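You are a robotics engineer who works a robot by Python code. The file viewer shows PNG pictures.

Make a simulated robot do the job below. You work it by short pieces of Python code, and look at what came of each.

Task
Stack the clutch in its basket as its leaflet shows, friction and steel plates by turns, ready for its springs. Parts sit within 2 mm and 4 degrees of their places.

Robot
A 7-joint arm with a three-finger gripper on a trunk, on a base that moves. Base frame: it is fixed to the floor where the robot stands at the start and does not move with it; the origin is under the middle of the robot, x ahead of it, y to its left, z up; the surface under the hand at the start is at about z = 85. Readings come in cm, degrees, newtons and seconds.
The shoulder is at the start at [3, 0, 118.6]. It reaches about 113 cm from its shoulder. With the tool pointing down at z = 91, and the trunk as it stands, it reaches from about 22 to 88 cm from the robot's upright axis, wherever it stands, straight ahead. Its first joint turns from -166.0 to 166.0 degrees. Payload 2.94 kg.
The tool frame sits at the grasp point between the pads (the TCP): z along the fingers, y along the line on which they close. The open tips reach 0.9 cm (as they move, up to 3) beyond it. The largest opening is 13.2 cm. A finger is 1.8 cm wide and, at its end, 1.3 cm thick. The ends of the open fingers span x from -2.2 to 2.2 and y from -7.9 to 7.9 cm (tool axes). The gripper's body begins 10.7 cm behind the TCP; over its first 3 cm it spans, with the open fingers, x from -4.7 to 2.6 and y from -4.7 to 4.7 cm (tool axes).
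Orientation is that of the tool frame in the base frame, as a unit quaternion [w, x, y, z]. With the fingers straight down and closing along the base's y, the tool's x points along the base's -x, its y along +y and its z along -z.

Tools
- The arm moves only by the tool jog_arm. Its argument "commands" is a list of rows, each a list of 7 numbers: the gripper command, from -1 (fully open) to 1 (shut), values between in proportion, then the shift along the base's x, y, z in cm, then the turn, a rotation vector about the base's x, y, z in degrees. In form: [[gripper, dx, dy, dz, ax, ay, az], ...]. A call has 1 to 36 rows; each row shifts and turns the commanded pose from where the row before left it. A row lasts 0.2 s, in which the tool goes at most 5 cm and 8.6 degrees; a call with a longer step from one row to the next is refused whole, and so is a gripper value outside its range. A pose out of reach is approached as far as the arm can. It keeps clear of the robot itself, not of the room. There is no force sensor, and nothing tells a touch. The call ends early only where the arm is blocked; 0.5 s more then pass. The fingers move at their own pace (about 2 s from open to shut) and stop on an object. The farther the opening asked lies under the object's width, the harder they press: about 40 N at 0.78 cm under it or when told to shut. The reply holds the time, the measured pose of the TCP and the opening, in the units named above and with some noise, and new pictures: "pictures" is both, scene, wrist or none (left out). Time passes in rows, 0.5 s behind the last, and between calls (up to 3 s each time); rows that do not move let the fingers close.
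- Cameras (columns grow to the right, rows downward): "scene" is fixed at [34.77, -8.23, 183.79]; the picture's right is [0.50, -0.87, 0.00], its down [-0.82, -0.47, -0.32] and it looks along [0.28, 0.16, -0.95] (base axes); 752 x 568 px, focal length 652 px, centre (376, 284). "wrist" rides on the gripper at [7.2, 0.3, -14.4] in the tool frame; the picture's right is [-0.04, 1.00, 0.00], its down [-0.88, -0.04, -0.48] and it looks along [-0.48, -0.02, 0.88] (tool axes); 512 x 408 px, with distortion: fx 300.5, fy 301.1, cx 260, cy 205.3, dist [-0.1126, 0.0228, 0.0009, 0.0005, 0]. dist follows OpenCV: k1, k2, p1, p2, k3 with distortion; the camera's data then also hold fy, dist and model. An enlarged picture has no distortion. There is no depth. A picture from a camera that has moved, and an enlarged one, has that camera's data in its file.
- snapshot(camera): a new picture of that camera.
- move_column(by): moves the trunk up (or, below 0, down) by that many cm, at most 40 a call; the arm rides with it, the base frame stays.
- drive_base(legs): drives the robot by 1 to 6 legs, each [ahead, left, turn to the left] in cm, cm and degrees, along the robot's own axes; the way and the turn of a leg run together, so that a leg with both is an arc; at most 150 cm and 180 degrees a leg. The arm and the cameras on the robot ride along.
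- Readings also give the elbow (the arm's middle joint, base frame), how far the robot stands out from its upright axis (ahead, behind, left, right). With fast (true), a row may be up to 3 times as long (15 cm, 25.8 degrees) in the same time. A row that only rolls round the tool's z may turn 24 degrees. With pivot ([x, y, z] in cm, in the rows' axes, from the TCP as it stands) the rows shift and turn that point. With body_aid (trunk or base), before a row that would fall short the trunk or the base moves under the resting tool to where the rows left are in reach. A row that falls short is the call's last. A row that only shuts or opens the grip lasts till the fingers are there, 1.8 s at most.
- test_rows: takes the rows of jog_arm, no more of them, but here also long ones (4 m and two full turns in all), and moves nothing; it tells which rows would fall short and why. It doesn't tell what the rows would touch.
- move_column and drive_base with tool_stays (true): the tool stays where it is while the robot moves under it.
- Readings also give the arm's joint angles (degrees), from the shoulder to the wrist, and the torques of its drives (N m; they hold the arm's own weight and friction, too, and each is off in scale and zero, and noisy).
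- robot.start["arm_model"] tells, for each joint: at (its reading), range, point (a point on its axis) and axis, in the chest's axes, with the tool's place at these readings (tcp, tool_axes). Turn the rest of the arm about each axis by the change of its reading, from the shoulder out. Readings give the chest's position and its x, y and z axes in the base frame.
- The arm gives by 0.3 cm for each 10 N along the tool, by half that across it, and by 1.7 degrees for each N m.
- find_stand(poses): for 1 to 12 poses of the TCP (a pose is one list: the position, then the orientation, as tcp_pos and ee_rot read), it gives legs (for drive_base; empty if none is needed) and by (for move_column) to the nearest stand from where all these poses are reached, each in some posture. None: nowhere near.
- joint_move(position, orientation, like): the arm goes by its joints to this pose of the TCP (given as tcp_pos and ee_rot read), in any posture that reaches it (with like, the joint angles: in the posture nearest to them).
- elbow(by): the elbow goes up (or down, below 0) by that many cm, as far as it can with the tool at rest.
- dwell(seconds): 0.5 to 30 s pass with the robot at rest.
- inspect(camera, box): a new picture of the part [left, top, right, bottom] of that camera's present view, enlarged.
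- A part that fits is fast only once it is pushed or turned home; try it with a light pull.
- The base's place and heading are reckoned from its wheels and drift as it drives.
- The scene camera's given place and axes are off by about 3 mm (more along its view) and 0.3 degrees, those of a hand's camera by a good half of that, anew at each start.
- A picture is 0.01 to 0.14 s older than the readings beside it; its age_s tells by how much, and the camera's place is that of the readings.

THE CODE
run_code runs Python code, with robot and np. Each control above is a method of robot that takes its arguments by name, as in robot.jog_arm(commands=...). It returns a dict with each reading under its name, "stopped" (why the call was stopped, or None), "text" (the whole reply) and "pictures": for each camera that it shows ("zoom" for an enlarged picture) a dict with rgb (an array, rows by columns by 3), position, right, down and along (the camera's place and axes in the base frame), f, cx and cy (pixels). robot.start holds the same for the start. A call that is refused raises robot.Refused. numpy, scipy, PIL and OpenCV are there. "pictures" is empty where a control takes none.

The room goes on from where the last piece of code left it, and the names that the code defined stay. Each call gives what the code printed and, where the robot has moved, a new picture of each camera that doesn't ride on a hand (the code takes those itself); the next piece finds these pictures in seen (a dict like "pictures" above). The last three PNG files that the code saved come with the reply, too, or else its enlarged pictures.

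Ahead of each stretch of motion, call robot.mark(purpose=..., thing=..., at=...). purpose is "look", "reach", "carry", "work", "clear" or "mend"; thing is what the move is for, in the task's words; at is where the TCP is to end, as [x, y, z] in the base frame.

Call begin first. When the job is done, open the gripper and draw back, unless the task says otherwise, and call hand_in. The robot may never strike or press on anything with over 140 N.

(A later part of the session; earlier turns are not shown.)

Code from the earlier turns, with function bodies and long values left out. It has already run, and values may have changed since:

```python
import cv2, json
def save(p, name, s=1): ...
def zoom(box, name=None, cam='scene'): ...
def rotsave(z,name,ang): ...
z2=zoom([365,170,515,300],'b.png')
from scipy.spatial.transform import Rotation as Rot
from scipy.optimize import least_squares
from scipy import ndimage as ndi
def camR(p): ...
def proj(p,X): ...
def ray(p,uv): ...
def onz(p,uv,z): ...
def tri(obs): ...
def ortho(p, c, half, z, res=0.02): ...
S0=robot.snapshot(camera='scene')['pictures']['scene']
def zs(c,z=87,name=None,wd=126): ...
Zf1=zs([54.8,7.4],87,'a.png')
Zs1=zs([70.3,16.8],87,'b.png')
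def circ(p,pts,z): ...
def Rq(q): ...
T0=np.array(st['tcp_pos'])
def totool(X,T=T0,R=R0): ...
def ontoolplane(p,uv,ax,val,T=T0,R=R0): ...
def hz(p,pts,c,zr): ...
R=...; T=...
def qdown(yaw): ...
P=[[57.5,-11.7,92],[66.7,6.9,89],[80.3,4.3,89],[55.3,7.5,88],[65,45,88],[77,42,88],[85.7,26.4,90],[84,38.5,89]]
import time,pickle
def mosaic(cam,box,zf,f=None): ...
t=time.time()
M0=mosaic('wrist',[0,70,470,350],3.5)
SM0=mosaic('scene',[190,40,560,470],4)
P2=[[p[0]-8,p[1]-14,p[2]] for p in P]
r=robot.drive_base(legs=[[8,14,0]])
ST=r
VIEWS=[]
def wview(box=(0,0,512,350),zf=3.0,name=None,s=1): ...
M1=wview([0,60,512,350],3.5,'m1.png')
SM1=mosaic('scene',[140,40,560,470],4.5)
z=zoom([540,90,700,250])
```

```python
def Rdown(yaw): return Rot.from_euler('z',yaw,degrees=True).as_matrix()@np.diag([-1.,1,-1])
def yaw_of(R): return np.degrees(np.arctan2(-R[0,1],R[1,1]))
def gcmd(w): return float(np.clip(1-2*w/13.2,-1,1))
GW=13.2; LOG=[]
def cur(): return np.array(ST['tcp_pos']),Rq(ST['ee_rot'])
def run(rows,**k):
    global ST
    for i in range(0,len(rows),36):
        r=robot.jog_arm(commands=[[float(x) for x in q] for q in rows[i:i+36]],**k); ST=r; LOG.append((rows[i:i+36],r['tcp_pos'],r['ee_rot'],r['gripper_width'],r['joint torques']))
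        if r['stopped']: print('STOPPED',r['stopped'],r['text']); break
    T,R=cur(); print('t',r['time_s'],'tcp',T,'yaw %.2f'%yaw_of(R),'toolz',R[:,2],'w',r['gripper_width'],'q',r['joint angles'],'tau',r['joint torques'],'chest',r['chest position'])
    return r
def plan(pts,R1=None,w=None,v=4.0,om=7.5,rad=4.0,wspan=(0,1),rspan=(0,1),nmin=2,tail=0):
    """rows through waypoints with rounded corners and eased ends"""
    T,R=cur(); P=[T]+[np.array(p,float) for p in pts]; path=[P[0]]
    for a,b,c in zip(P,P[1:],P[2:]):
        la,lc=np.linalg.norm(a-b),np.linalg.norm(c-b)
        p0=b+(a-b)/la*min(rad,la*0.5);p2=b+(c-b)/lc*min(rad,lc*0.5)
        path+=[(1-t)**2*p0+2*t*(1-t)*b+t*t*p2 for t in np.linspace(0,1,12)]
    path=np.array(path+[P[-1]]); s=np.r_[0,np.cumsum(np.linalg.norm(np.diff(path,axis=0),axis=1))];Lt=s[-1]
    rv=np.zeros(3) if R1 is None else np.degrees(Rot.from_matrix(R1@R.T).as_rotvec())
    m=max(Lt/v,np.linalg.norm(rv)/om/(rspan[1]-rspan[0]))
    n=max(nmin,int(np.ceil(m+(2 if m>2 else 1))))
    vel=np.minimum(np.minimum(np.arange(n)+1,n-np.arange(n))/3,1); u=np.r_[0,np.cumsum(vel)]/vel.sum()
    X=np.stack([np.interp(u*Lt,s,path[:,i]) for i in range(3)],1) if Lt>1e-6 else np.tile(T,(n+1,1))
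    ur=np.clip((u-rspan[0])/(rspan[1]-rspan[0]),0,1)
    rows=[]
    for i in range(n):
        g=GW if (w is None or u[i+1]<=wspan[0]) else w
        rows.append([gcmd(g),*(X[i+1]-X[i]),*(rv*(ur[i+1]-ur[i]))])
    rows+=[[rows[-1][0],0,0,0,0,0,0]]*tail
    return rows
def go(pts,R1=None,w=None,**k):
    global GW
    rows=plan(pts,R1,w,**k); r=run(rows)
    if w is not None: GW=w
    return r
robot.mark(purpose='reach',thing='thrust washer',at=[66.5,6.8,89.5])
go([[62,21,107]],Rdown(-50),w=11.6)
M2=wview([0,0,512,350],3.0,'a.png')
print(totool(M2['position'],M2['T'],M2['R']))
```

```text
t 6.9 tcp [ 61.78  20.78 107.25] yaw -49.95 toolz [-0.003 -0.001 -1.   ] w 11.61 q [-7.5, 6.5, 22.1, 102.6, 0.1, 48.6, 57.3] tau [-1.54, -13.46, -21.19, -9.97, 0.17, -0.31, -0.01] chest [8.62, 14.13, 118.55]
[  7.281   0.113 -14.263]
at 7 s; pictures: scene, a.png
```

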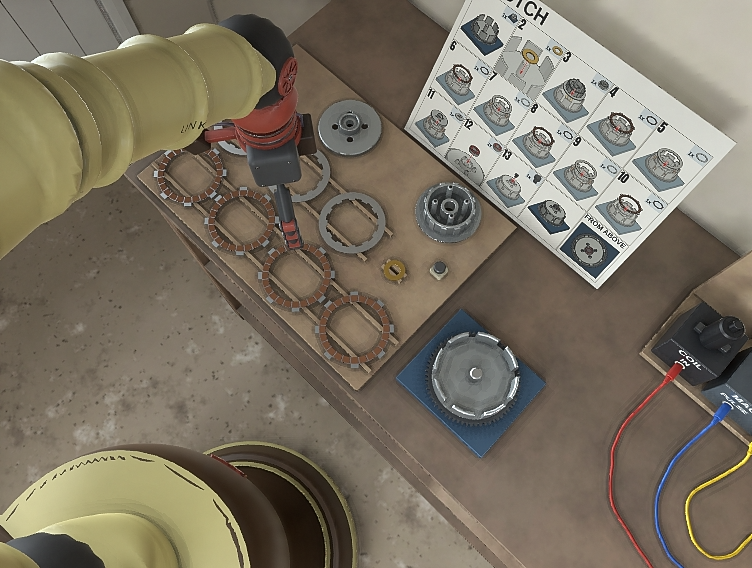

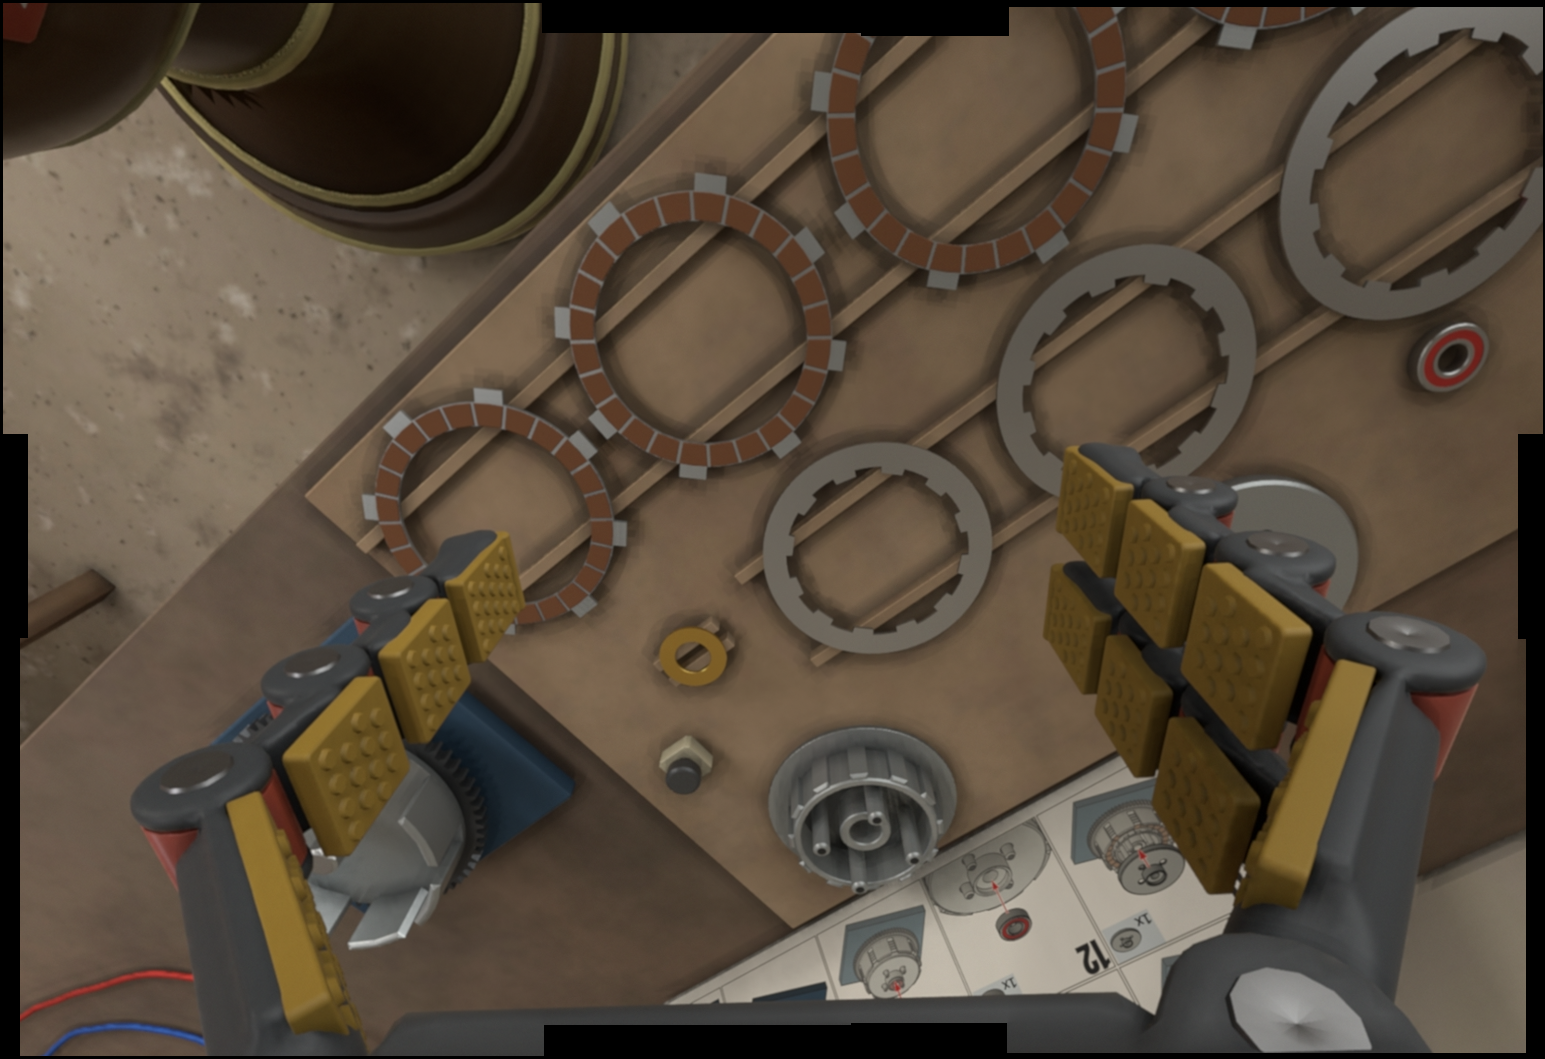

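```python
u,v=proj(S0,totool(np.zeros(3))*0+M2['T']+M2['R']@[0,-6,-1]); G2=zoom([int(u-63),int(v-55),int(u+63),int(v+40)],'a.png')
r=robot.dwell(seconds=0.5); p=robot.snapshot(camera='wrist')['pictures']['wrist']
print(r['tcp_pos'],r['ee_rot'],p['position'],M2['position'],totool(p['position'],np.array(r['tcp_pos']),Rq(r['ee_rot'])), camR(p)@Rq(r['ee_rot'])); ST=r
# ---- edge toolkit
def arc(r,a0,a1,n,z=0,sgn=1):
    a=np.radians(np.linspace(a0,a1,n));N=np.c_[np.cos(a),np.sin(a),0*a]
    return np.c_[r*N[:,:2],0*a+z],np.c_[-N[:,1],N[:,0],0*a],N*sgn
def seg(p0,p1,N,n,m=0.2):
    p0,p1=np.array(p0,float),np.array(p1,float);t=np.linspace(m,1-m,n)[:,None];d=(p1-p0)/np.linalg.norm(p1-p0)
    return p0+(p1-p0)*t,np.tile(d,(n,1)),np.tile(np.array(N,float),(n,1))
def cat(L): return tuple(np.concatenate([l[i] for l in L]) for i in range(3))
def Rz(a): return Rot.from_euler('z',a,degrees=True).as_matrix()
def rep(E,n): return cat([tuple(e@Rz(360/n*k).T for e in E) for k in range(n)])
def rotE(E,a): return tuple(e@Rz(a).T for e in E)
CH={'red':[1,-1.2,0],'gray':[-0.7,0,1],'gold':[1,0,-1.55],'blue':[-1,0,1],'lum':[.33,.34,.33]}
def chan(p,ch):
    k='_'+ch
    if k not in p: p[k]=cv2.GaussianBlur(p['rgb'].astype(np.float32)@np.array(CH[ch],np.float32),(0,0),0.8)
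    return p[k]
def fingermask(p):
    if '_bad' not in p:
        bad=(p['rgb'].sum(2)==0)
        if 'w' in p:
            a=p['rgb'].astype(np.float32); m=np.zeros(bad.shape,np.uint8);h=p['w']/2
            Rc=camR(p)
            for sg,xs in((-1,[(-1.1,1.1)]),(1,[(-2.45,2.45)])):
                for x0,x1 in xs:
                    for (z0,z1,th) in((tipz(p['w'])+0.15,tipz(p['w'])-2.5,1.5),(tipz(p['w'])-2.3,tipz(p['w'])-9.5,2.3)):
                        C=np.array([[x,sg*y,z] for x in(x0,x1) for y in(h-0.15,h+th) for z in(z0,z1)])
                        uv=proj(dict(position=CAMP,right=CAMR[0],down=CAMR[1],along=CAMR[2],f=p['f'],cx=p['cx'],cy=p['cy']),C)
                        cv2.fillConvexPoly(m,cv2.convexHull(uv.astype(np.int32)),1)
            bad|=m>0
        p['_bad']=cv2.dilate(bad.astype(np.uint8),np.ones((7,7),np.uint8))>0
    return p['_bad']
def tipz(w): return 3.0-6.1+np.sqrt(6.1**2-(w/2-2)**2)
CAMP=np.array([7.0,0.4,-14.2]);CAMR=np.array([[-0.044,0.999,0],[-0.877,-0.039,-0.478],[-0.478,-0.021,0.878]])
def find(p,E,pos,R,ch,rng,thr=1.0,pol=-1,thick=None,usemask=True):
    """returns model points (object frame), measured pixels, image normals"""
    P,Tn,N=E; P=P.copy(); X=P@R.T+pos
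    if thick is not None:
        front=((np.asarray(p['position'])-X)*(N@R.T)).sum(1)>0
        if thick<0: P,Tn,N=P[~front],Tn[~front],N[~front]
        else: P[front,2]-=thick
        X=P@R.T+pos
    uv=proj(p,X);t=proj(p,X+0.01*Tn@R.T)-uv;n=np.c_[-t[:,1],t[:,0]];n/=np.linalg.norm(n,axis=1,keepdims=True)
    n*=np.sign(((proj(p,X+0.01*N@R.T)-uv)*n).sum(1))[:,None]
    s=np.arange(-rng-1,rng+1.01,0.5);Q=(uv[:,None]+s[None,:,None]*n[:,None]).astype(np.float32)
    tt=np.c_[-n[:,1],n[:,0]].astype(np.float32)[:,None]
    I=sum(cv2.remap(chan(p,ch),(Q+k*tt)[...,0],(Q+k*tt)[...,1],cv2.INTER_LINEAR) for k in(-1.5,0,1.5))/3
    bad=fingermask(p) if usemask else (p['rgb'].sum(2)==0)
    B=cv2.remap(bad.astype(np.uint8),Q[...,0],Q[...,1],cv2.INTER_NEAREST,borderValue=1).any(1)
    G=np.gradient(ndi.gaussian_filter1d(I,1.2,axis=1),0.5,axis=1); G=np.abs(G) if pol==0 else G*pol
    k=G[:,2:-2].argmax(1)+2;i=np.arange(len(k));a,b,c=G[i,k-1],G[i,k],G[i,k+1]
    d=s[k]+0.5*np.clip(0.5*(a-c)/np.minimum(a-2*b+c,-1e-6),-1,1)
    ok=(b>thr)&~B&(b>=a)&(b>=c)
    return P[ok],(uv+d[:,None]*n)[ok],n[ok]
def poseR(v): return Rot.from_rotvec(np.radians([v[4],v[5],0])).as_matrix()@Rz(v[3])
def fit(p,mod,v0,free=(0,1,3),rngs=(12,6,3,2),verbose=False,prior=None,usemask=True):
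    v=np.array(v0,float);free=list(free);v00=v.copy()
    for rng in rngs:
        L=[find(p,m['E'],v[:3],poseR(v),m['ch'],rng,m.get('thr',1.0),m.get('pol',-1),m.get('thick'),usemask) for m in mod]
        P,m,n=cat(L)
        if len(P)<12: return None,None
        def res(x):
            u=v.copy();u[free]=x
            e=((proj(p,P@poseR(u).T+u[:3])-m)*n).sum(1)
            return e if prior is None else np.r_[e,((u-v00)*prior)[free]]
        o=least_squares(res,v[free],loss='soft_l1' if rng>4 else 'cauchy',f_scale=max(0.5,rng/6));v[free]=o.x
    e=o.fun[:len(P)]; keep=np.abs(e)<1.5
    if verbose: print(np.round(v,3),'n',len(P),'inl',keep.sum(),'mad %.2f'%np.median(np.abs(e)))
    return v,(P[keep],m[keep],n[keep])
def draw(p,items,name,crop=True,s=1,pad=30):
    im=cv2.resize(p['rgb'],None,fx=s,fy=s,interpolation=cv2.INTER_CUBIC);A=[]
    for P,v,col in items:
        uv=(proj(p,P@poseR(v).T+np.array(v[:3]))+0.5)*s-0.5;A.append(uv)
        for q in uv: cv2.circle(im,(int(round(q[0])),int(round(q[1]))),1,col,-1)
    if crop:
        A=np.concatenate(A);l,t=np.maximum(A.min(0)-pad,0).astype(int);r_,b=(A.max(0)+pad).astype(int);im=im[t:b,l:r_]
    save(im,name)
def fmodel(ro=5.37,ri=4.43,g=0.06):
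    e=[arc(ro,-5,5,4),arc(ri,-5,5,4,sgn=-1),rotE(seg([ri,-g,0],[ro,-g,0],[0,1,0],4),7.5),rotE(seg([ri,g,0],[ro,g,0],[0,-1,0],4),-7.5)]
    return [dict(E=rep(cat(e),24),ch='red',thr=1.5)]
def smodel(t=0.2):
    e=[arc(5.4,1,29,10),arc(4.3,10,20,4,sgn=-1),seg([4,-.5,0],[4,.5,0],[-1,0,0],4),seg([4,.5,0],[4.27,.5,0],[0,1,0],2,.35),seg([4,-.5,0],[4.27,-.5,0],[0,-1,0],2,.35)]
    return [dict(E=rep(cat(e),12),ch='gray',thr=1.0,thick=t)]
FM=fmodel();SMOD=smodel()
WM=[dict(E=cat([arc(1.7,0,355,72),arc(0.9,0,350,36,sgn=-1)]),ch='gold',thick=0.2)]
OBJ={'F1':[55.34,7.49,87,-14.5,0,0],'F2':[58.3,19.9,87,-14.5,0,0],'F3':[61.2,32.4,87,-14.5,0,0],'F4':[64.2,44.9,87,-14.5,0,0],
     'S1':[70.48,16.9,87,1,0,0],'S2':[73.5,29.4,87,1,0,0],'S3':[76.5,41.8,87,1,0,0],'W':[66.72,6.88,87,0,0,0]}
def MOD(k): return {'F':FM,'S':SMOD,'W':WM}[k[0]]
for k in OBJ:
    print(k,end=' ');v,_=fit(SM1,MOD(k),OBJ[k],free=(0,1,2,3) if k!='W' else (0,1),rngs=(14,10,6,3,2),verbose=True);OBJ[k]=v
draw(SM1,[(MOD(k)[0]['E'][0],OBJ[k],(0,255,0)) for k in OBJ],'b.png')
```

```text
[61.81, 20.8, 107.21] [-0.001, 0.422, 0.906, -0.001] [ 57.26  26.47 121.48] [ 57.22  26.44 121.52] [  7.282   0.127 -14.263] [[-0.043  0.999  0.001]
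 [-0.878 -0.038 -0.477]
 [-0.476 -0.022  0.879]]
F1 [ 55.236   7.413  87.425 -14.002   0.      0.   ] n 384 inl 384 mad 0.22
F2 [ 58.212  19.77   87.418 -13.986   0.      0.   ] n 384 inl 384 mad 0.20
F3 [ 61.691  32.431  87.386 -13.963   0.      0.   ] n 384 inl 384 mad 0.22
F4 [ 64.539  44.605  87.362 -13.945   0.      0.   ] n 361 inl 359 mad 0.22
S1 [70.489 16.906 86.993  1.022  0.     0.   ] n 264 inl 234 mad 0.53
S2 [73.684 29.348 87.044  1.012  0.     0.   ] n 264 inl 194 mad 0.49
S3 [76.68  41.753 87.026  1.002  0.     0.   ] n 256 inl 182 mad 0.46
W [66.732  6.888 87.     0.     0.     0.   ] n 108 inl 108 mad 0.15
at 7 s; pictures: scene, a.png, b.png
```

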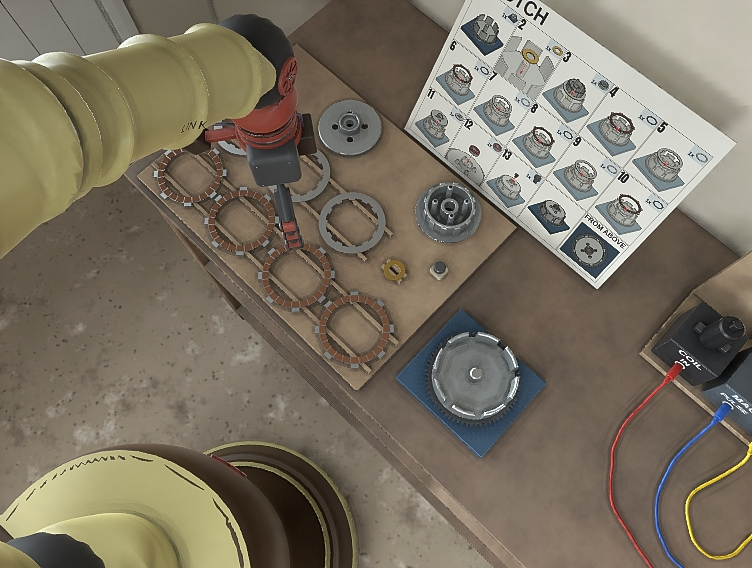

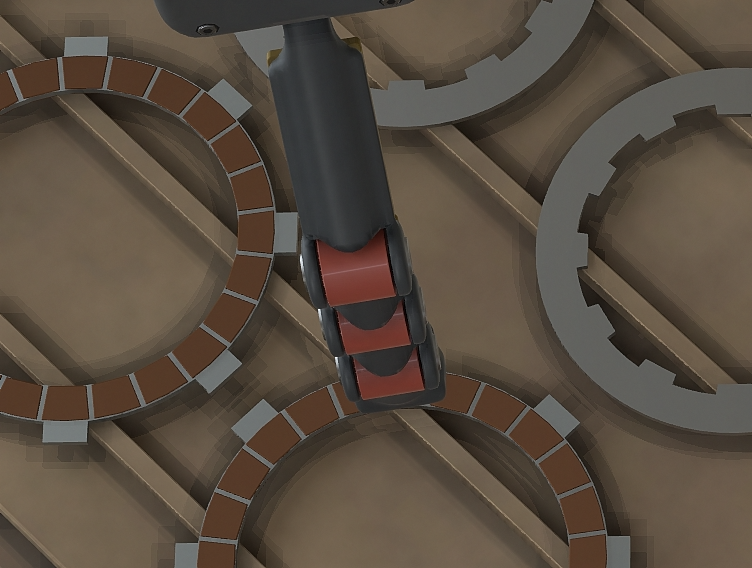

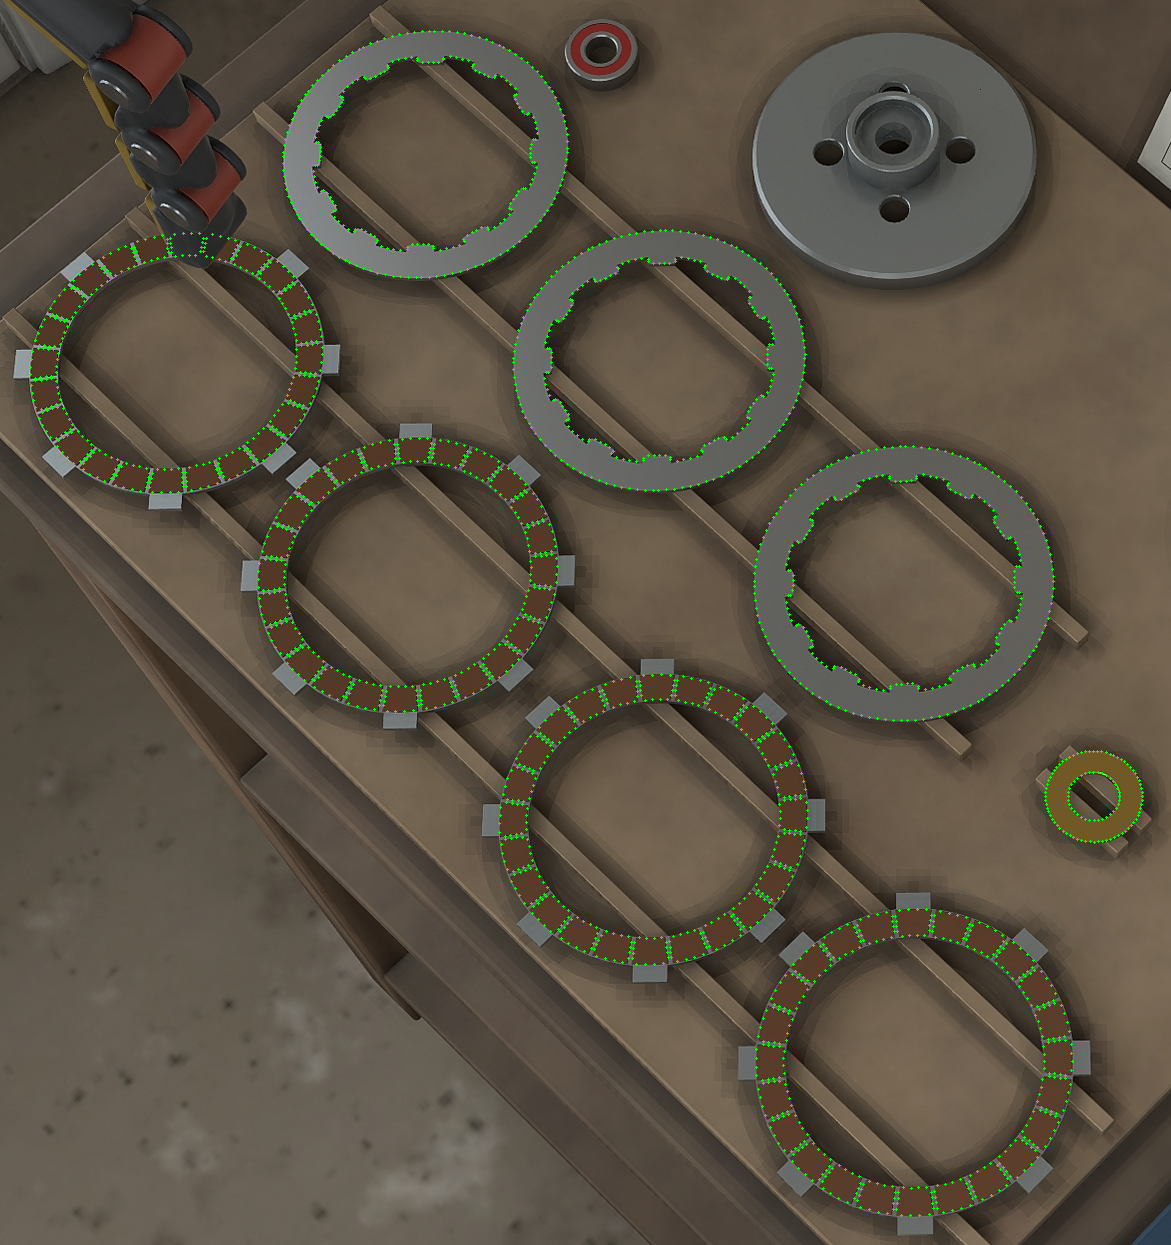

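```python
go([[66.3,6.9,95]],Rdown(-104),w=4.6,tail=1)
M3=wview([0,0,512,350],3.0,'a.png')
print(totool(M3['position'],M3['T'],M3['R']))
```

```text
t 10.9 tcp [66.38  6.86 94.88] yaw -103.90 toolz [ 0.005 -0.003 -1.   ] w 4.59 q [7.3, 19.1, 27.2, 96.0, -0.1, 37.0, 96.7] tau [-1.81, -17.66, -22.31, -7.87, 0.06, -0.44, -0.07] chest [8.6, 13.97, 118.63]
[  7.211   0.251 -14.324]
at 11 s; pictures: scene, a.png
```

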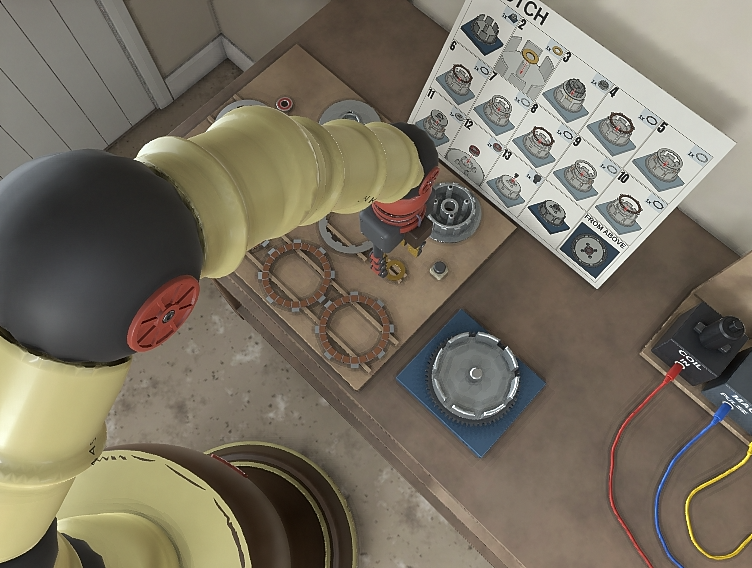

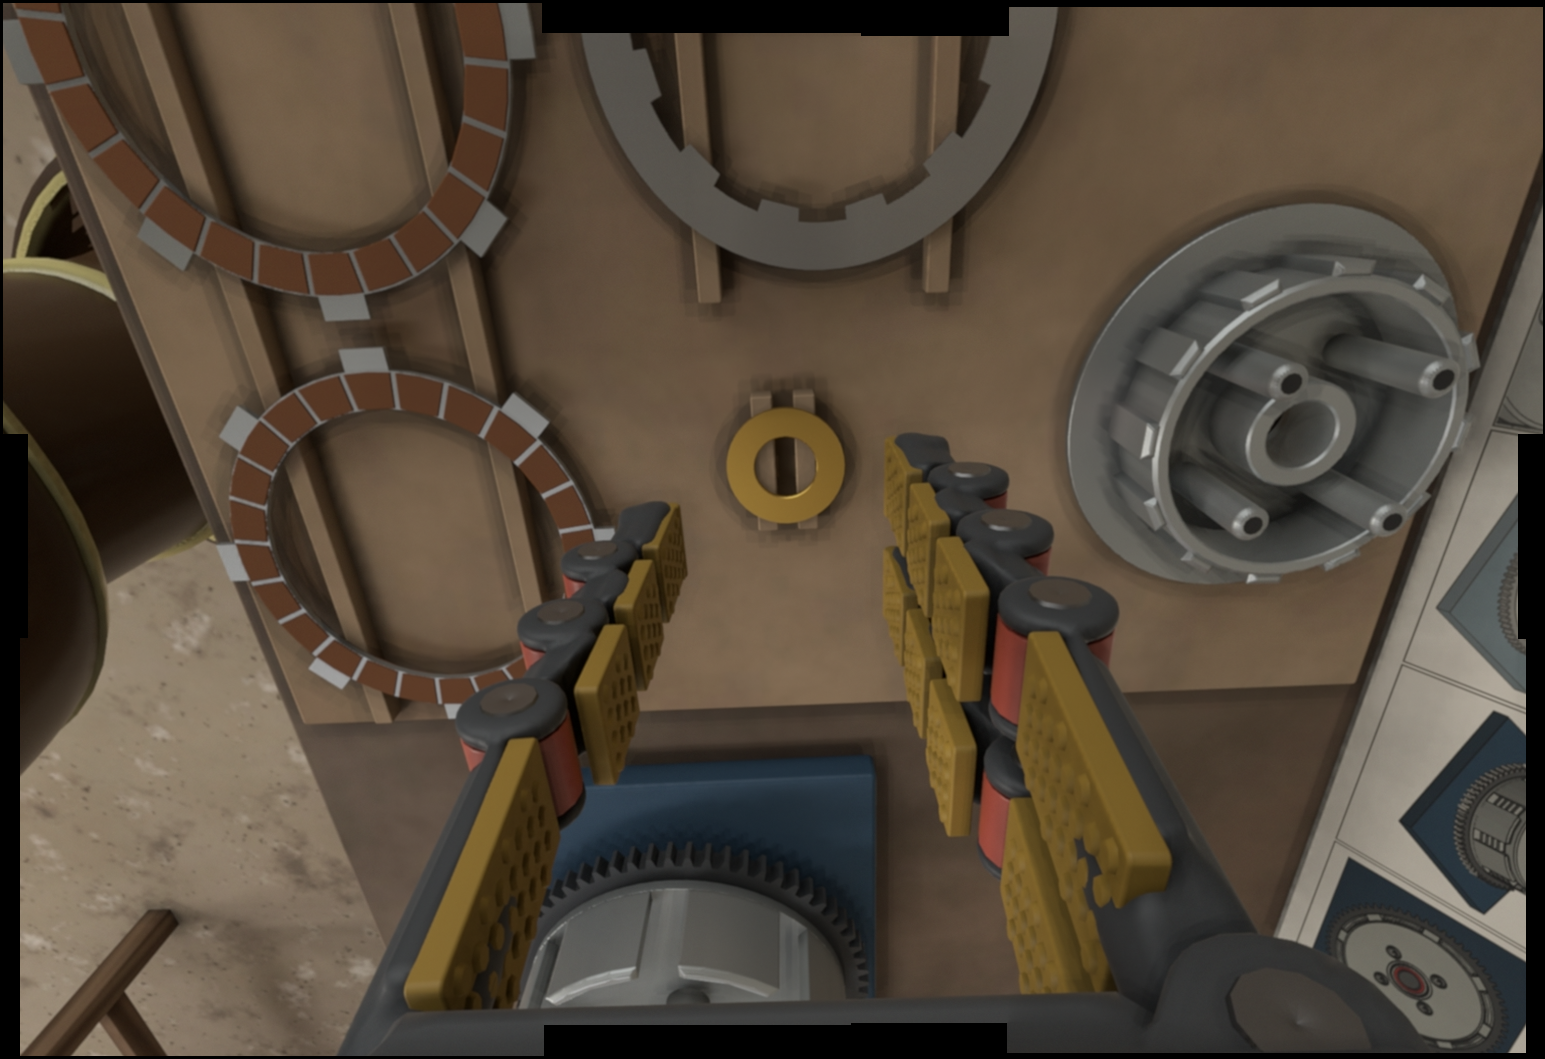

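```python
u,v=proj(S0,M3['T']+[0,0,0]); G3=zoom([int(u-63),int(v-45),int(u+63),int(v+50)],'a.png')
W3=zoom([190,130,330,242],'b.png','wrist')
for k in OBJ:
    if k[0]=='F': OBJ[k],_=fit(SM1,MOD(k),[*OBJ[k][:2],87.05,-14,0,0],free=(0,1,3))
def withpose(p,pos,Rc):
    q=dict(p);q.update(position=np.array(pos),right=Rc[0],down=Rc[1],along=Rc[2]);return q
def moved(p,d):  # camera moved by d[:3] and turned by d[3:] degrees (base axes) about itself
    return withpose(p,np.asarray(p['position'])+d[:3],camR(p)@Rot.from_rotvec(np.radians(d[3:])).as_matrix().T)
def prep(p):
    for c in CH: chan(p,c)
    fingermask(p)
def collect(p,keys,rng):
    out=[]
    for k in keys:
        v=OBJ[k]
        for j,m in enumerate(MOD(k)):
            P,uv,n=find(p,m['E'],v[:3],poseR(v),m['ch'],rng,m.get('thr',1),m.get('pol',-1),m.get('thick'))
            if len(P): out.append((k,P,uv,n))
    return out
def locate(p,keys,d0=np.zeros(6),grid=1.0,rngs=(8,6,4,3,2)):
    prep(p);d=np.array(d0,float)
    if grid:
        best=-1
        for dx in np.arange(-grid,grid+.01,0.1):
            for dy in np.arange(-grid,grid+.01,0.1):
                n=sum(len(c[1]) for c in collect(moved(p,d0+np.r_[dx,dy,0,0,0,0]),keys,2))
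                if n>best:best=n;d=d0+np.r_[dx,dy,0,0,0,0]
    for rng in rngs:
        C=collect(moved(p,d),keys,rng)
        X=np.concatenate([c[1]@poseR(OBJ[c[0]]).T+OBJ[c[0]][:3] for c in C]);uv=np.concatenate([c[2] for c in C]);n=np.concatenate([c[3] for c in C])
        o=least_squares(lambda x:((proj(moved(p,x),X)-uv)*n).sum(1),d,loss='cauchy',f_scale=max(.5,rng/4));d=o.x
    print(np.round(d,3),len(X),'mad %.2f'%np.median(np.abs(o.fun)))
    return d,C
keys=list(OBJ)
BV={}
for nm,p in (('M0',M0),('M1',M1),('M2',M2),('M3',M3)):
    BV[nm]=(p,)+locate(p,keys)
draw(moved(M3,BV['M3'][1]),[(c[1],OBJ[c[0]],(0,255,0)) for c in BV['M3'][2]],'c.png')
```

```text
[ 0.42   0.295 -0.054 -0.098 -0.229 -0.009] 1983 mad 0.45
[ 0.472  0.382 -0.022 -0.259 -0.184 -0.089] 2377 mad 0.47
[ 0.698  0.066  0.171 -0.06  -0.039 -0.085] 1715 mad 0.44
[ 0.284 -0.056  0.176 -0.288 -0.342 -0.005] 710 mad 0.48
at 11 s; pictures: a.png, b.png, c.png
```

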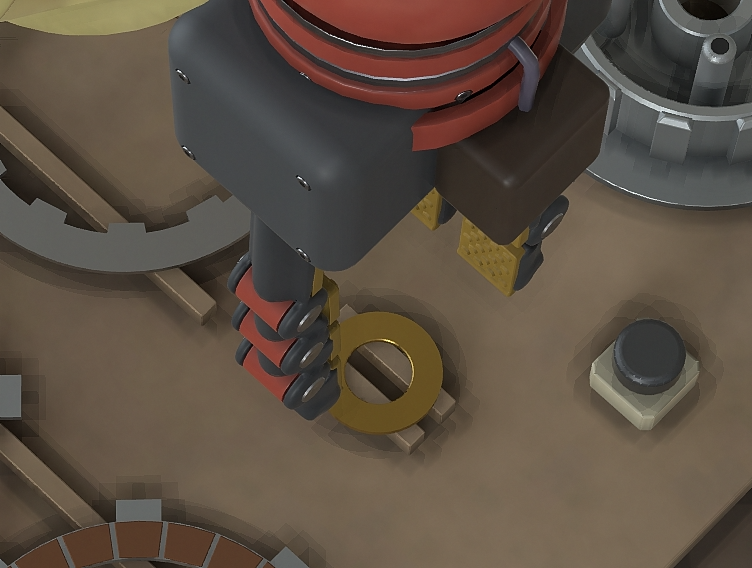

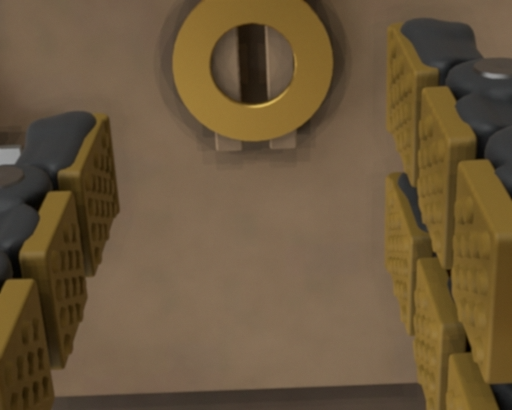

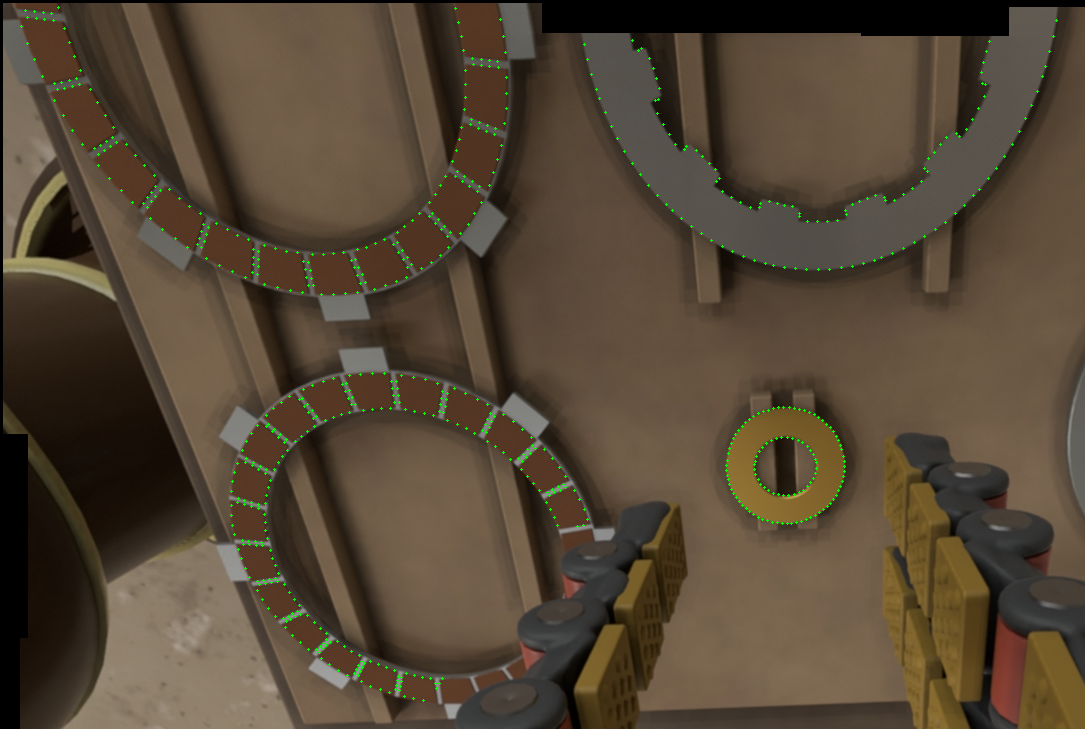

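```python
prep(SM1); BV['SM1']=(SM1,np.zeros(6),collect(SM1,keys,2))
def mounted(p,mt,R=None):
    R=p['R'] if R is None else R
    return moved(p,np.r_[R@mt[:3],R@mt[3:]])
def shape(k,P,sh):
    P=P.copy();r=np.linalg.norm(P[:,:2],axis=1);U=P[:,:2]/r[:,None];a=np.degrees(np.arctan2(P[:,1],P[:,0]))
    if k[0]=='F':
        o=np.abs(r-5.37)<1e-3;i=np.abs(r-4.43)<1e-3;s=~o&~i
        P[o,:2]+=U[o]*sh[0];P[i,:2]+=U[i]*sh[1]
        sg=np.sign((a+7.5)%15-7.5);P[s,:2]-=(np.c_[-U[:,1],U[:,0]]*sg[:,None])[s]*sh[2]
    elif k[0]=='S':
        i=np.abs(r-4.3)<1e-3;t=r<4.05;P[i,:2]+=U[i]*sh[3];P[t,:2]+=U[t]*sh[4];P[:,2]*=1+sh[5]/0.2
    else:
        o=r>1.3;P[o,:2]+=U[o]*sh[6];P[~o,:2]+=U[~o]*sh[7];P[:,2]*=1+sh[8]/0.2
    return P
names=list(BV)
def unpack(x):
    o=x[:24].reshape(8,3);zz=x[24:27];tl=x[27:29];sh=x[29:38];mt=x[38:44];vs=x[44:].reshape(-1,6)
    O={}
    for i,k in enumerate(keys):
        O[k]=np.array([o[i,0],o[i,1],zz['FSW'.index(k[0])]+np.radians(tl[0])*(o[i,1]-15)-np.radians(tl[1])*(o[i,0]-65),o[i,2],tl[0],tl[1]])
    return O,sh,mt,vs,tl
def bares(x,show=False):
    O,sh,mt,vs,tl=unpack(x);E=[]
    for nm,d in zip(names,vs):
        p,_,C=BV[nm];q=moved(p if nm[0]=='S' else mounted(p,mt),d)
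        e=np.concatenate([((proj(q,shape(k,P,sh)@poseR(O[k]).T+O[k][:3])-uv)*n).sum(1) for k,P,uv,n in C])
        if show: print(nm,np.round(d,3),'mad %.2f'%np.median(np.abs(e)))
        e=np.sign(e)*np.sqrt(np.log1p((e/0.7)**2))*0.7
        E.append(e/1.5)
        E.append(d/({'SM1':np.r_[.5,.5,.5,.3,.3,.4],'M0':np.r_[.4,.4,.06,.08,.08,.3]}.get(nm,np.r_[.05,.05,.05,.08,.08,.08])))
    E+=[mt/np.r_[.2,.2,.25,.2,.2,.2],tl/0.1,[O['W'][3]],sh/0.1]
    return np.concatenate(E)
x0=np.r_[np.array([OBJ[k][[0,1,3]] for k in keys]).ravel(),87.05,87,87,0,0,np.zeros(9),np.zeros(6),np.concatenate([BV[n][1] for n in names])]
o=least_squares(bares,x0,x_scale=0.1,max_nfev=40);bares(o.x,True)
O,sh,mt,vs,tl=unpack(o.x)
sd=np.sqrt(np.diag(np.linalg.inv(o.jac.T@o.jac)))
for k in O: print(k,O[k])
print('shape',sh,sd[29:38]);print('mount',mt,sd[38:44]);print('z sd',sd[24:27])
```

```text
M0 [-0.033  0.001 -0.066  0.016 -0.018  0.045] mad 0.24
M1 [-0.023 -0.005 -0.047 -0.062  0.02  -0.007] mad 0.23
M2 [ 0.06   0.003  0.088  0.054 -0.018 -0.016] mad 0.17
M3 [-0.038  0.004  0.007 -0.015  0.013  0.022] mad 0.27
SM1 [ 0.083 -0.229 -0.179  0.092  0.248  0.069] mad 0.29
F1 [ 54.91    7.383  87.06  -13.96    0.001   0.041]
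F2 [ 57.875  19.761  87.058 -13.958   0.001   0.041]
F3 [ 61.338  32.434  87.056 -13.961   0.001   0.041]
F4 [ 64.17   44.618  87.054 -13.967   0.001   0.041]
S1 [70.023 16.807 86.935  1.043  0.001  0.041]
S2 [73.222 29.246 86.933  1.022  0.001  0.041]
S3 [76.191 41.627 86.931  1.009  0.001  0.041]
W [66.304  6.816 86.926 -0.005  0.001  0.041]
shape [ 0.009 -0.009  0.021 -0.002 -0.02  -0.161 -0.005 -0.006 -0.027] [0.003 0.003 0.001 0.005 0.004 0.011 0.006 0.007 0.033]
mount [-0.292  0.092 -0.053  0.036  0.086 -0.012] [0.067 0.053 0.224 0.063 0.059 0.163]
z sd [0.226 0.226 0.228]
at 11 s; pictures: none, as the robot has not moved
```

```python
MT=mt.copy(); DS=vs[names.index('SM1')].copy(); DV={n:vs[i].copy() for i,n in enumerate(names)}
OBJ={k:O[k].copy() for k in O}
def sc(p): return moved(p,DS)
def wc(p,R=None): return mounted(p,MT,R)
def like(z,m):  # corrected pose of view m on picture z
    return withpose(z,m['position'],camR(m))
C0,C1,C2,C3=[moved(wc(BV[n][0]),DV[n]) for n in('M0','M1','M2','M3')]
def crop(p,c,h,s):
    M=np.array([[s,0,-(c[0]-h)*s],[0,s,-(c[1]-h)*s]],float)
    im=cv2.warpAffine(p['rgb'],M,(int(2*h*s),int(2*h*s)),flags=cv2.INTER_CUBIC)
    im=np.clip(im.astype(float)*1.4,0,255).astype(np.uint8)
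    for g in range(int(np.ceil((c[0]-h)/10))*10,int(c[0]+h),10):
        x=int((g-c[0]+h)*s);cv2.line(im,(x,0),(x,6),(255,255,255))
        if g%20==0:cv2.putText(im,str(g),(x-12,18),0,0.35,(255,255,255))
    for g in range(int(np.ceil((c[1]-h)/10))*10,int(c[1]+h),10):
        y=int((g-c[1]+h)*s);cv2.line(im,(0,y),(6,y),(255,255,255))
        if g%20==0:cv2.putText(im,str(g),(8,y+4),0,0.35,(255,255,255))
    return im
save(np.vstack([np.hstack([crop(M2,(505,570),60,4),crop(M2,(1080,490),60,4),crop(M2,(1065,605),60,4)]),
 np.hstack([crop(M3,(670,545),60,4),crop(M3,(900,475),60,4),crop(M3,(895,585),60,4)])]),'a.png')
print('board corner',tri([(sc(SM1),proj(SM1,onz(Zf1,[470,569],86))),(C2,[306,496]),(C3,[304,722])]))
print('board corner far',tri([(C2,[792,927]),(C3,[1355,683]),(sc(z2),[710,251])]))
print('rail end top',tri([(C3,[697,302]),(sc(Zs1),[456,509])]))
print('tip B',tri([(sc(G3),[511,295]),(like(W3,C3),[386,277])]))
print('tip B',tri([(sc(G3),[458,251]),(like(W3,C3),[387,180])]))
print(M3['T'],M3['position'],C3['position'])
```

```text
board corner (array([48.198,  2.43 , 86.75 ]), [array([-39.6,  14. ]), array([11.4, 18.7]), array([13.9,  7.1])])
board corner far (array([83.045, -6.556, 85.878]), [array([ 0.2, -0. ]), array([-0.9,  0.3]), array([ 0.2, -0.4])])
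rail end top (array([65.361, 11.662, 86.671]), [array([2.1, 1.8]), array([-2.6,  0.1])])
tip B (array([67.962,  4.1  , 92.376]), [array([-0.3,  0.2]), array([0.6, 0.2])])
tip B (array([68.396,  5.851, 92.224]), [array([-0.,  0.]), array([0.1, 0. ])])
[66.38  6.86 94.88] [ 68.28  13.85 109.19] [ 68.261  13.549 109.251]
at 11 s; pictures: a.png
```

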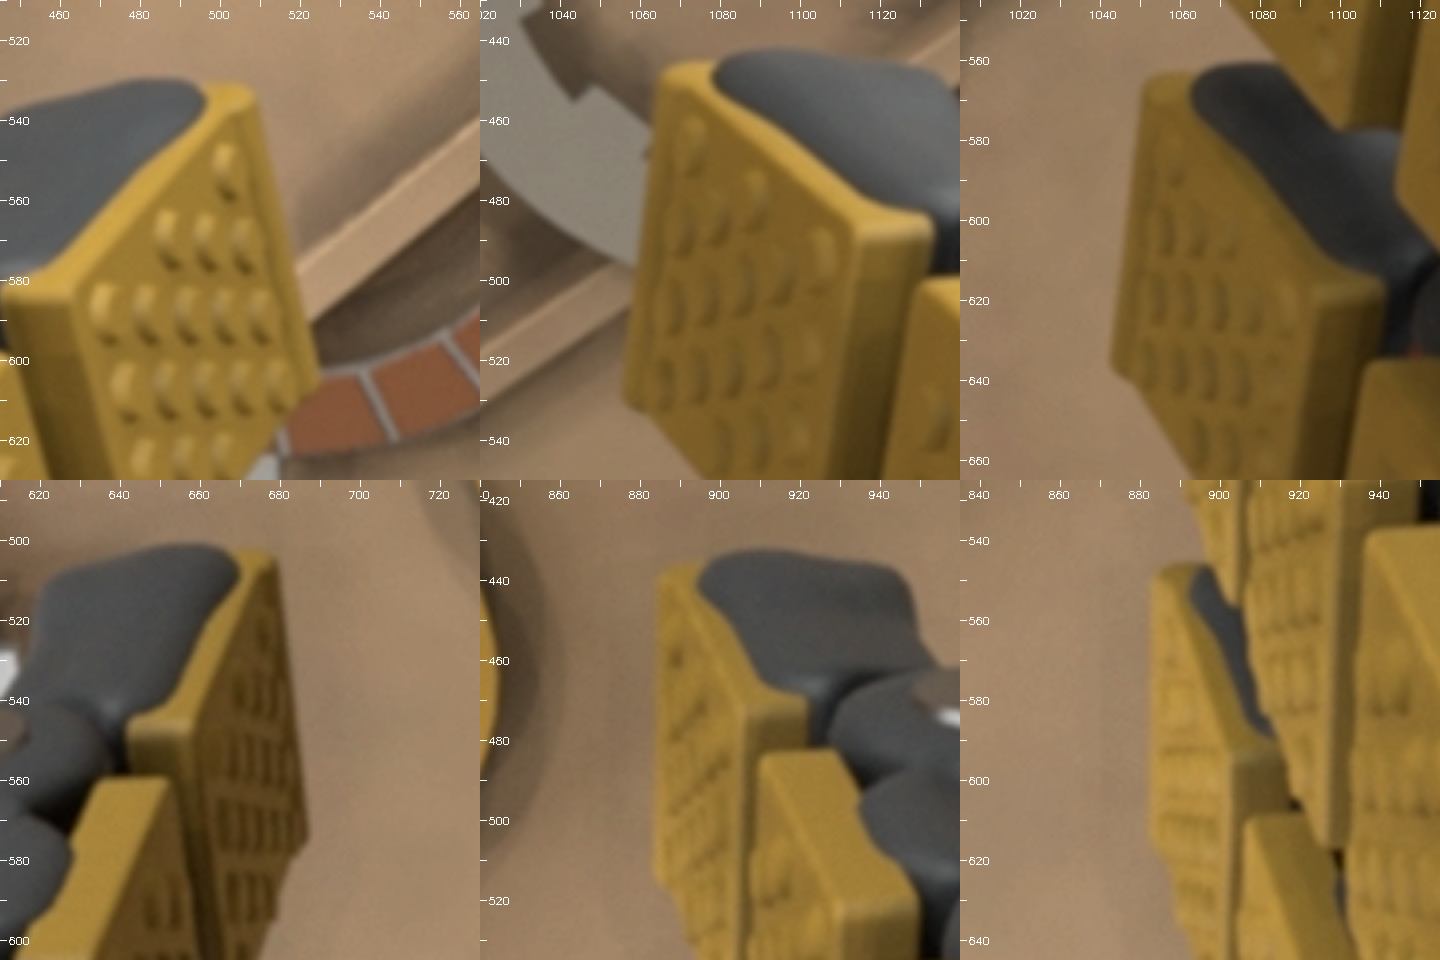

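```python
CAMP=np.array([7.2,0.3,-14.4])+MT[:3]
for m in (M0,M1,M2,M3): print(camR(m)@m['R'])
CAMR0=np.mean([camR(m)@m['R'] for m in (M0,M1,M2,M3)],0);u_,_,vt_=np.linalg.svd(CAMR0);CAMR0=u_@vt_
CAMR=CAMR0@Rot.from_rotvec(np.radians(MT[3:])).as_matrix().T
def tc(p): return withpose(p,CAMP,CAMR)   # the picture's camera in the tool frame
def tips(m,pts):
    d=ray(tc(m),np.array(pts,float));sx=d[:,0]/d[:,2];sy=d[:,1]/d[:,2]
    dzy=m['w']/(sy[2:].mean()-sy[:2].mean())
    print('w',m['w'],'dz from opening',dzy,'tip z',CAMP[2]+dzy,'x',CAMP[0]+sx*dzy,'y',CAMP[1]+sy*dzy)
    dzx=-CAMP[0]/((sx[:2].mean()+sx[2:].mean())/2);print('   dz from x',dzx,'tip z',CAMP[2]+dzx,'x',CAMP[0]+sx*dzx,'y',CAMP[1]+sy*dzx)
tips(M2,[(509,531),(526,609),(1065,445),(1055,511),(1051,563),(1042,638)])
tips(M3,[(679,503),(688,576),(885,436),(883,517),(883,546),(882,617)])
tips(M1,[(531,437),(554,533),(1322,328),(1306,428),(1302,474),(1286,566)])
```

```text
[[-0.044  0.999  0.001]
 [-0.878 -0.038 -0.477]
 [-0.477 -0.022  0.879]]
[[-0.044  0.999 -0.001]
 [-0.878 -0.039 -0.476]
 [-0.476 -0.02   0.879]]
[[-0.043  0.999  0.   ]
 [-0.878 -0.038 -0.477]
 [-0.477 -0.021  0.879]]
[[-0.044  0.999  0.001]
 [-0.879 -0.038 -0.475]
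 [-0.474 -0.022  0.88 ]]
w 11.61 dz from opening 15.863677838140648 tip z 1.4107457968238553 x [ 0.803 -1.071  2.16   0.752 -0.447 -2.322] y [-5.829 -5.84   5.777  5.738  5.79   5.796]
   dz from x 15.75129791199832 tip z 1.2983658706815273 x [ 0.846 -1.015  2.194  0.795 -0.394 -2.257] y [-5.785 -5.796  5.739  5.701  5.751  5.758]
w 4.59 dz from opening 17.05031113846281 tip z 2.5973790971460176 x [ 0.849 -0.963  2.172  0.316 -0.397 -2.257] y [-2.331 -2.315  2.276  2.258  2.267  2.267]
   dz from x 16.929161512693312 tip z 2.47622947137652 x [ 0.892 -0.908  2.205  0.362 -0.345 -2.192] y [-2.312 -2.296  2.263  2.244  2.254  2.254]
w 13.19 dz from opening 15.02426600796704 tip z 0.571333966650247 x [ 0.843 -1.02   2.168  0.438 -0.424 -2.28 ] y [-6.583 -6.616  6.572  6.568  6.624  6.599]
   dz from x 14.901872662555514 tip z 0.44894062123872125 x [ 0.892 -0.956  2.206  0.49  -0.365 -2.205] y [-6.526 -6.559  6.521  6.517  6.573  6.549]
at 11 s; pictures: none, as the robot has not moved
```

```python
D=np.diag([-1.,1,-1])
def hc(p):
    prep(p); return withpose(p,D@CAMP,CAMR@D)
def hand(p):
    """true hand frame (z up) of a wrist picture in the base frame, from the camera's own pose"""
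    Rt=camR(p).T@CAMR0; pos=np.asarray(p['position'])+Rt@MT[:3]
    return pos-Rt@CAMP, Rt@D
def v2T(v): return np.array(v[:3],float),poseR(v)
def T2v(t,R):
    z=R[:,2];ax=np.cross([0,0,1],z);tl=ax/max(np.linalg.norm(ax),1e-12)*np.arccos(np.clip(z[2],-1,1))
    Q=Rot.from_rotvec(tl).as_matrix().T@R
    return np.r_[t,np.degrees(np.arctan2(Q[1,0],Q[0,0])),np.degrees(tl[:2])]
def inhand(p,v):
    t,R=hand(p);return T2v(R.T@(np.array(v[:3])-t),R.T@poseR(v))
def inworld(p,v):
    t,R=hand(p);return T2v(t+R@np.array(v[:3]),R@poseR(v))
_w=np.array([13.19,11.61,4.59]);_z=np.array([0.51,1.36,2.55])
o_=least_squares(lambda x:x[0]-x[1]+np.sqrt(x[1]**2-(_w/2-x[2])**2)-_z,[2.6,6.1,2]);TP=o_.x;print(TP)
def tipz(w): return TP[0]-TP[1]+np.sqrt(TP[1]**2-(w/2-TP[2])**2)
print([(w,round(tipz(w),2)) for w in (0,1.5,2.6,3.4,3.5,8.5,10.8,11.2,12)])
FM=fmodel(5.379,4.421,0.06+0.021*0);SMOD=smodel(0.04)
WM=[dict(E=cat([arc(1.695,0,355,72),arc(0.894,0,350,36,sgn=-1)]),ch='gold',thick=0.18)]
for m in (M1,M2,M3): print(hand(m)[0]-m['T'])
v,_=fit(hc(M3),WM,inhand(M3,OBJ['W']),free=(0,1),verbose=True);print(inworld(M3,v))
print('leaflet foot',tri([(sc(SM1),proj(SM1,onz(S0,[405,129],85))),(C1,[688,714]),(C0,[923,781])]))
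```

```text
[2.557 5.009 2.556]
[(0, np.float64(1.86)), (1.5, np.float64(2.22)), (2.6, np.float64(2.4)), (3.4, np.float64(2.48)), (3.5, np.float64(2.49)), (8.5, np.float64(2.26)), (10.8, np.float64(1.67)), (11.2, np.float64(1.53)), (12, np.float64(1.18))]
[-0.188 -0.058 -0.048]
[-0.184 -0.067 -0.13 ]
[-0.053  0.054 -0.09 ]
[  0.085  -0.     -7.864 103.916  -0.331   0.   ] n 108 inl 108 mad 0.18
[66.345  6.82  86.926 -0.005  0.001  0.041]
leaflet foot (array([90.308, 18.315, 85.312]), [array([-0. ,  0.2]), array([-0.4,  1.2]), array([ 0.4, -1. ])])
at 11 s; pictures: none, as the robot has not moved
```

```python
def gotrue(m,pts,R1=None,w=None,**k):
    off=m['T']-hand(m)[0]
    return go([np.array(p)+off for p in pts],R1,w,**k)
robot.mark(purpose='reach',thing='thrust washer',at=[66.4,6.8,89.0])
gotrue(M3,[[66.345,6.82,88.97]],Rdown(-104),v=2.5)
M4=wview([170,130,350,290],4.0,'a.png',1.5)
v,_=fit(hc(M4),WM,inhand(M4,OBJ['W']),free=(0,1,2),verbose=True,usemask=False);print(inworld(M4,v),hand(M4)[0])
```

```text
t 12.2 tcp [66.31  6.7  89.21] yaw -103.81 toolz [ 0.  0. -1.] w 4.59 q [7.5, 23.9, 29.6, 94.1, 0.2, 32.1, 96.2] tau [-2.2, -18.88, -22.11, -7.24, 0.1, -0.39, -0.04] chest [8.62, 13.96, 118.63]
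[ -0.081   0.024  -2.16  103.875  -0.053  -0.165] n 108 inl 108 mad 0.35
[66.329  6.828 86.951 -0.005  0.001  0.041] [66.284  6.749 89.11 ]
at 12 s; pictures: scene, a.png
```

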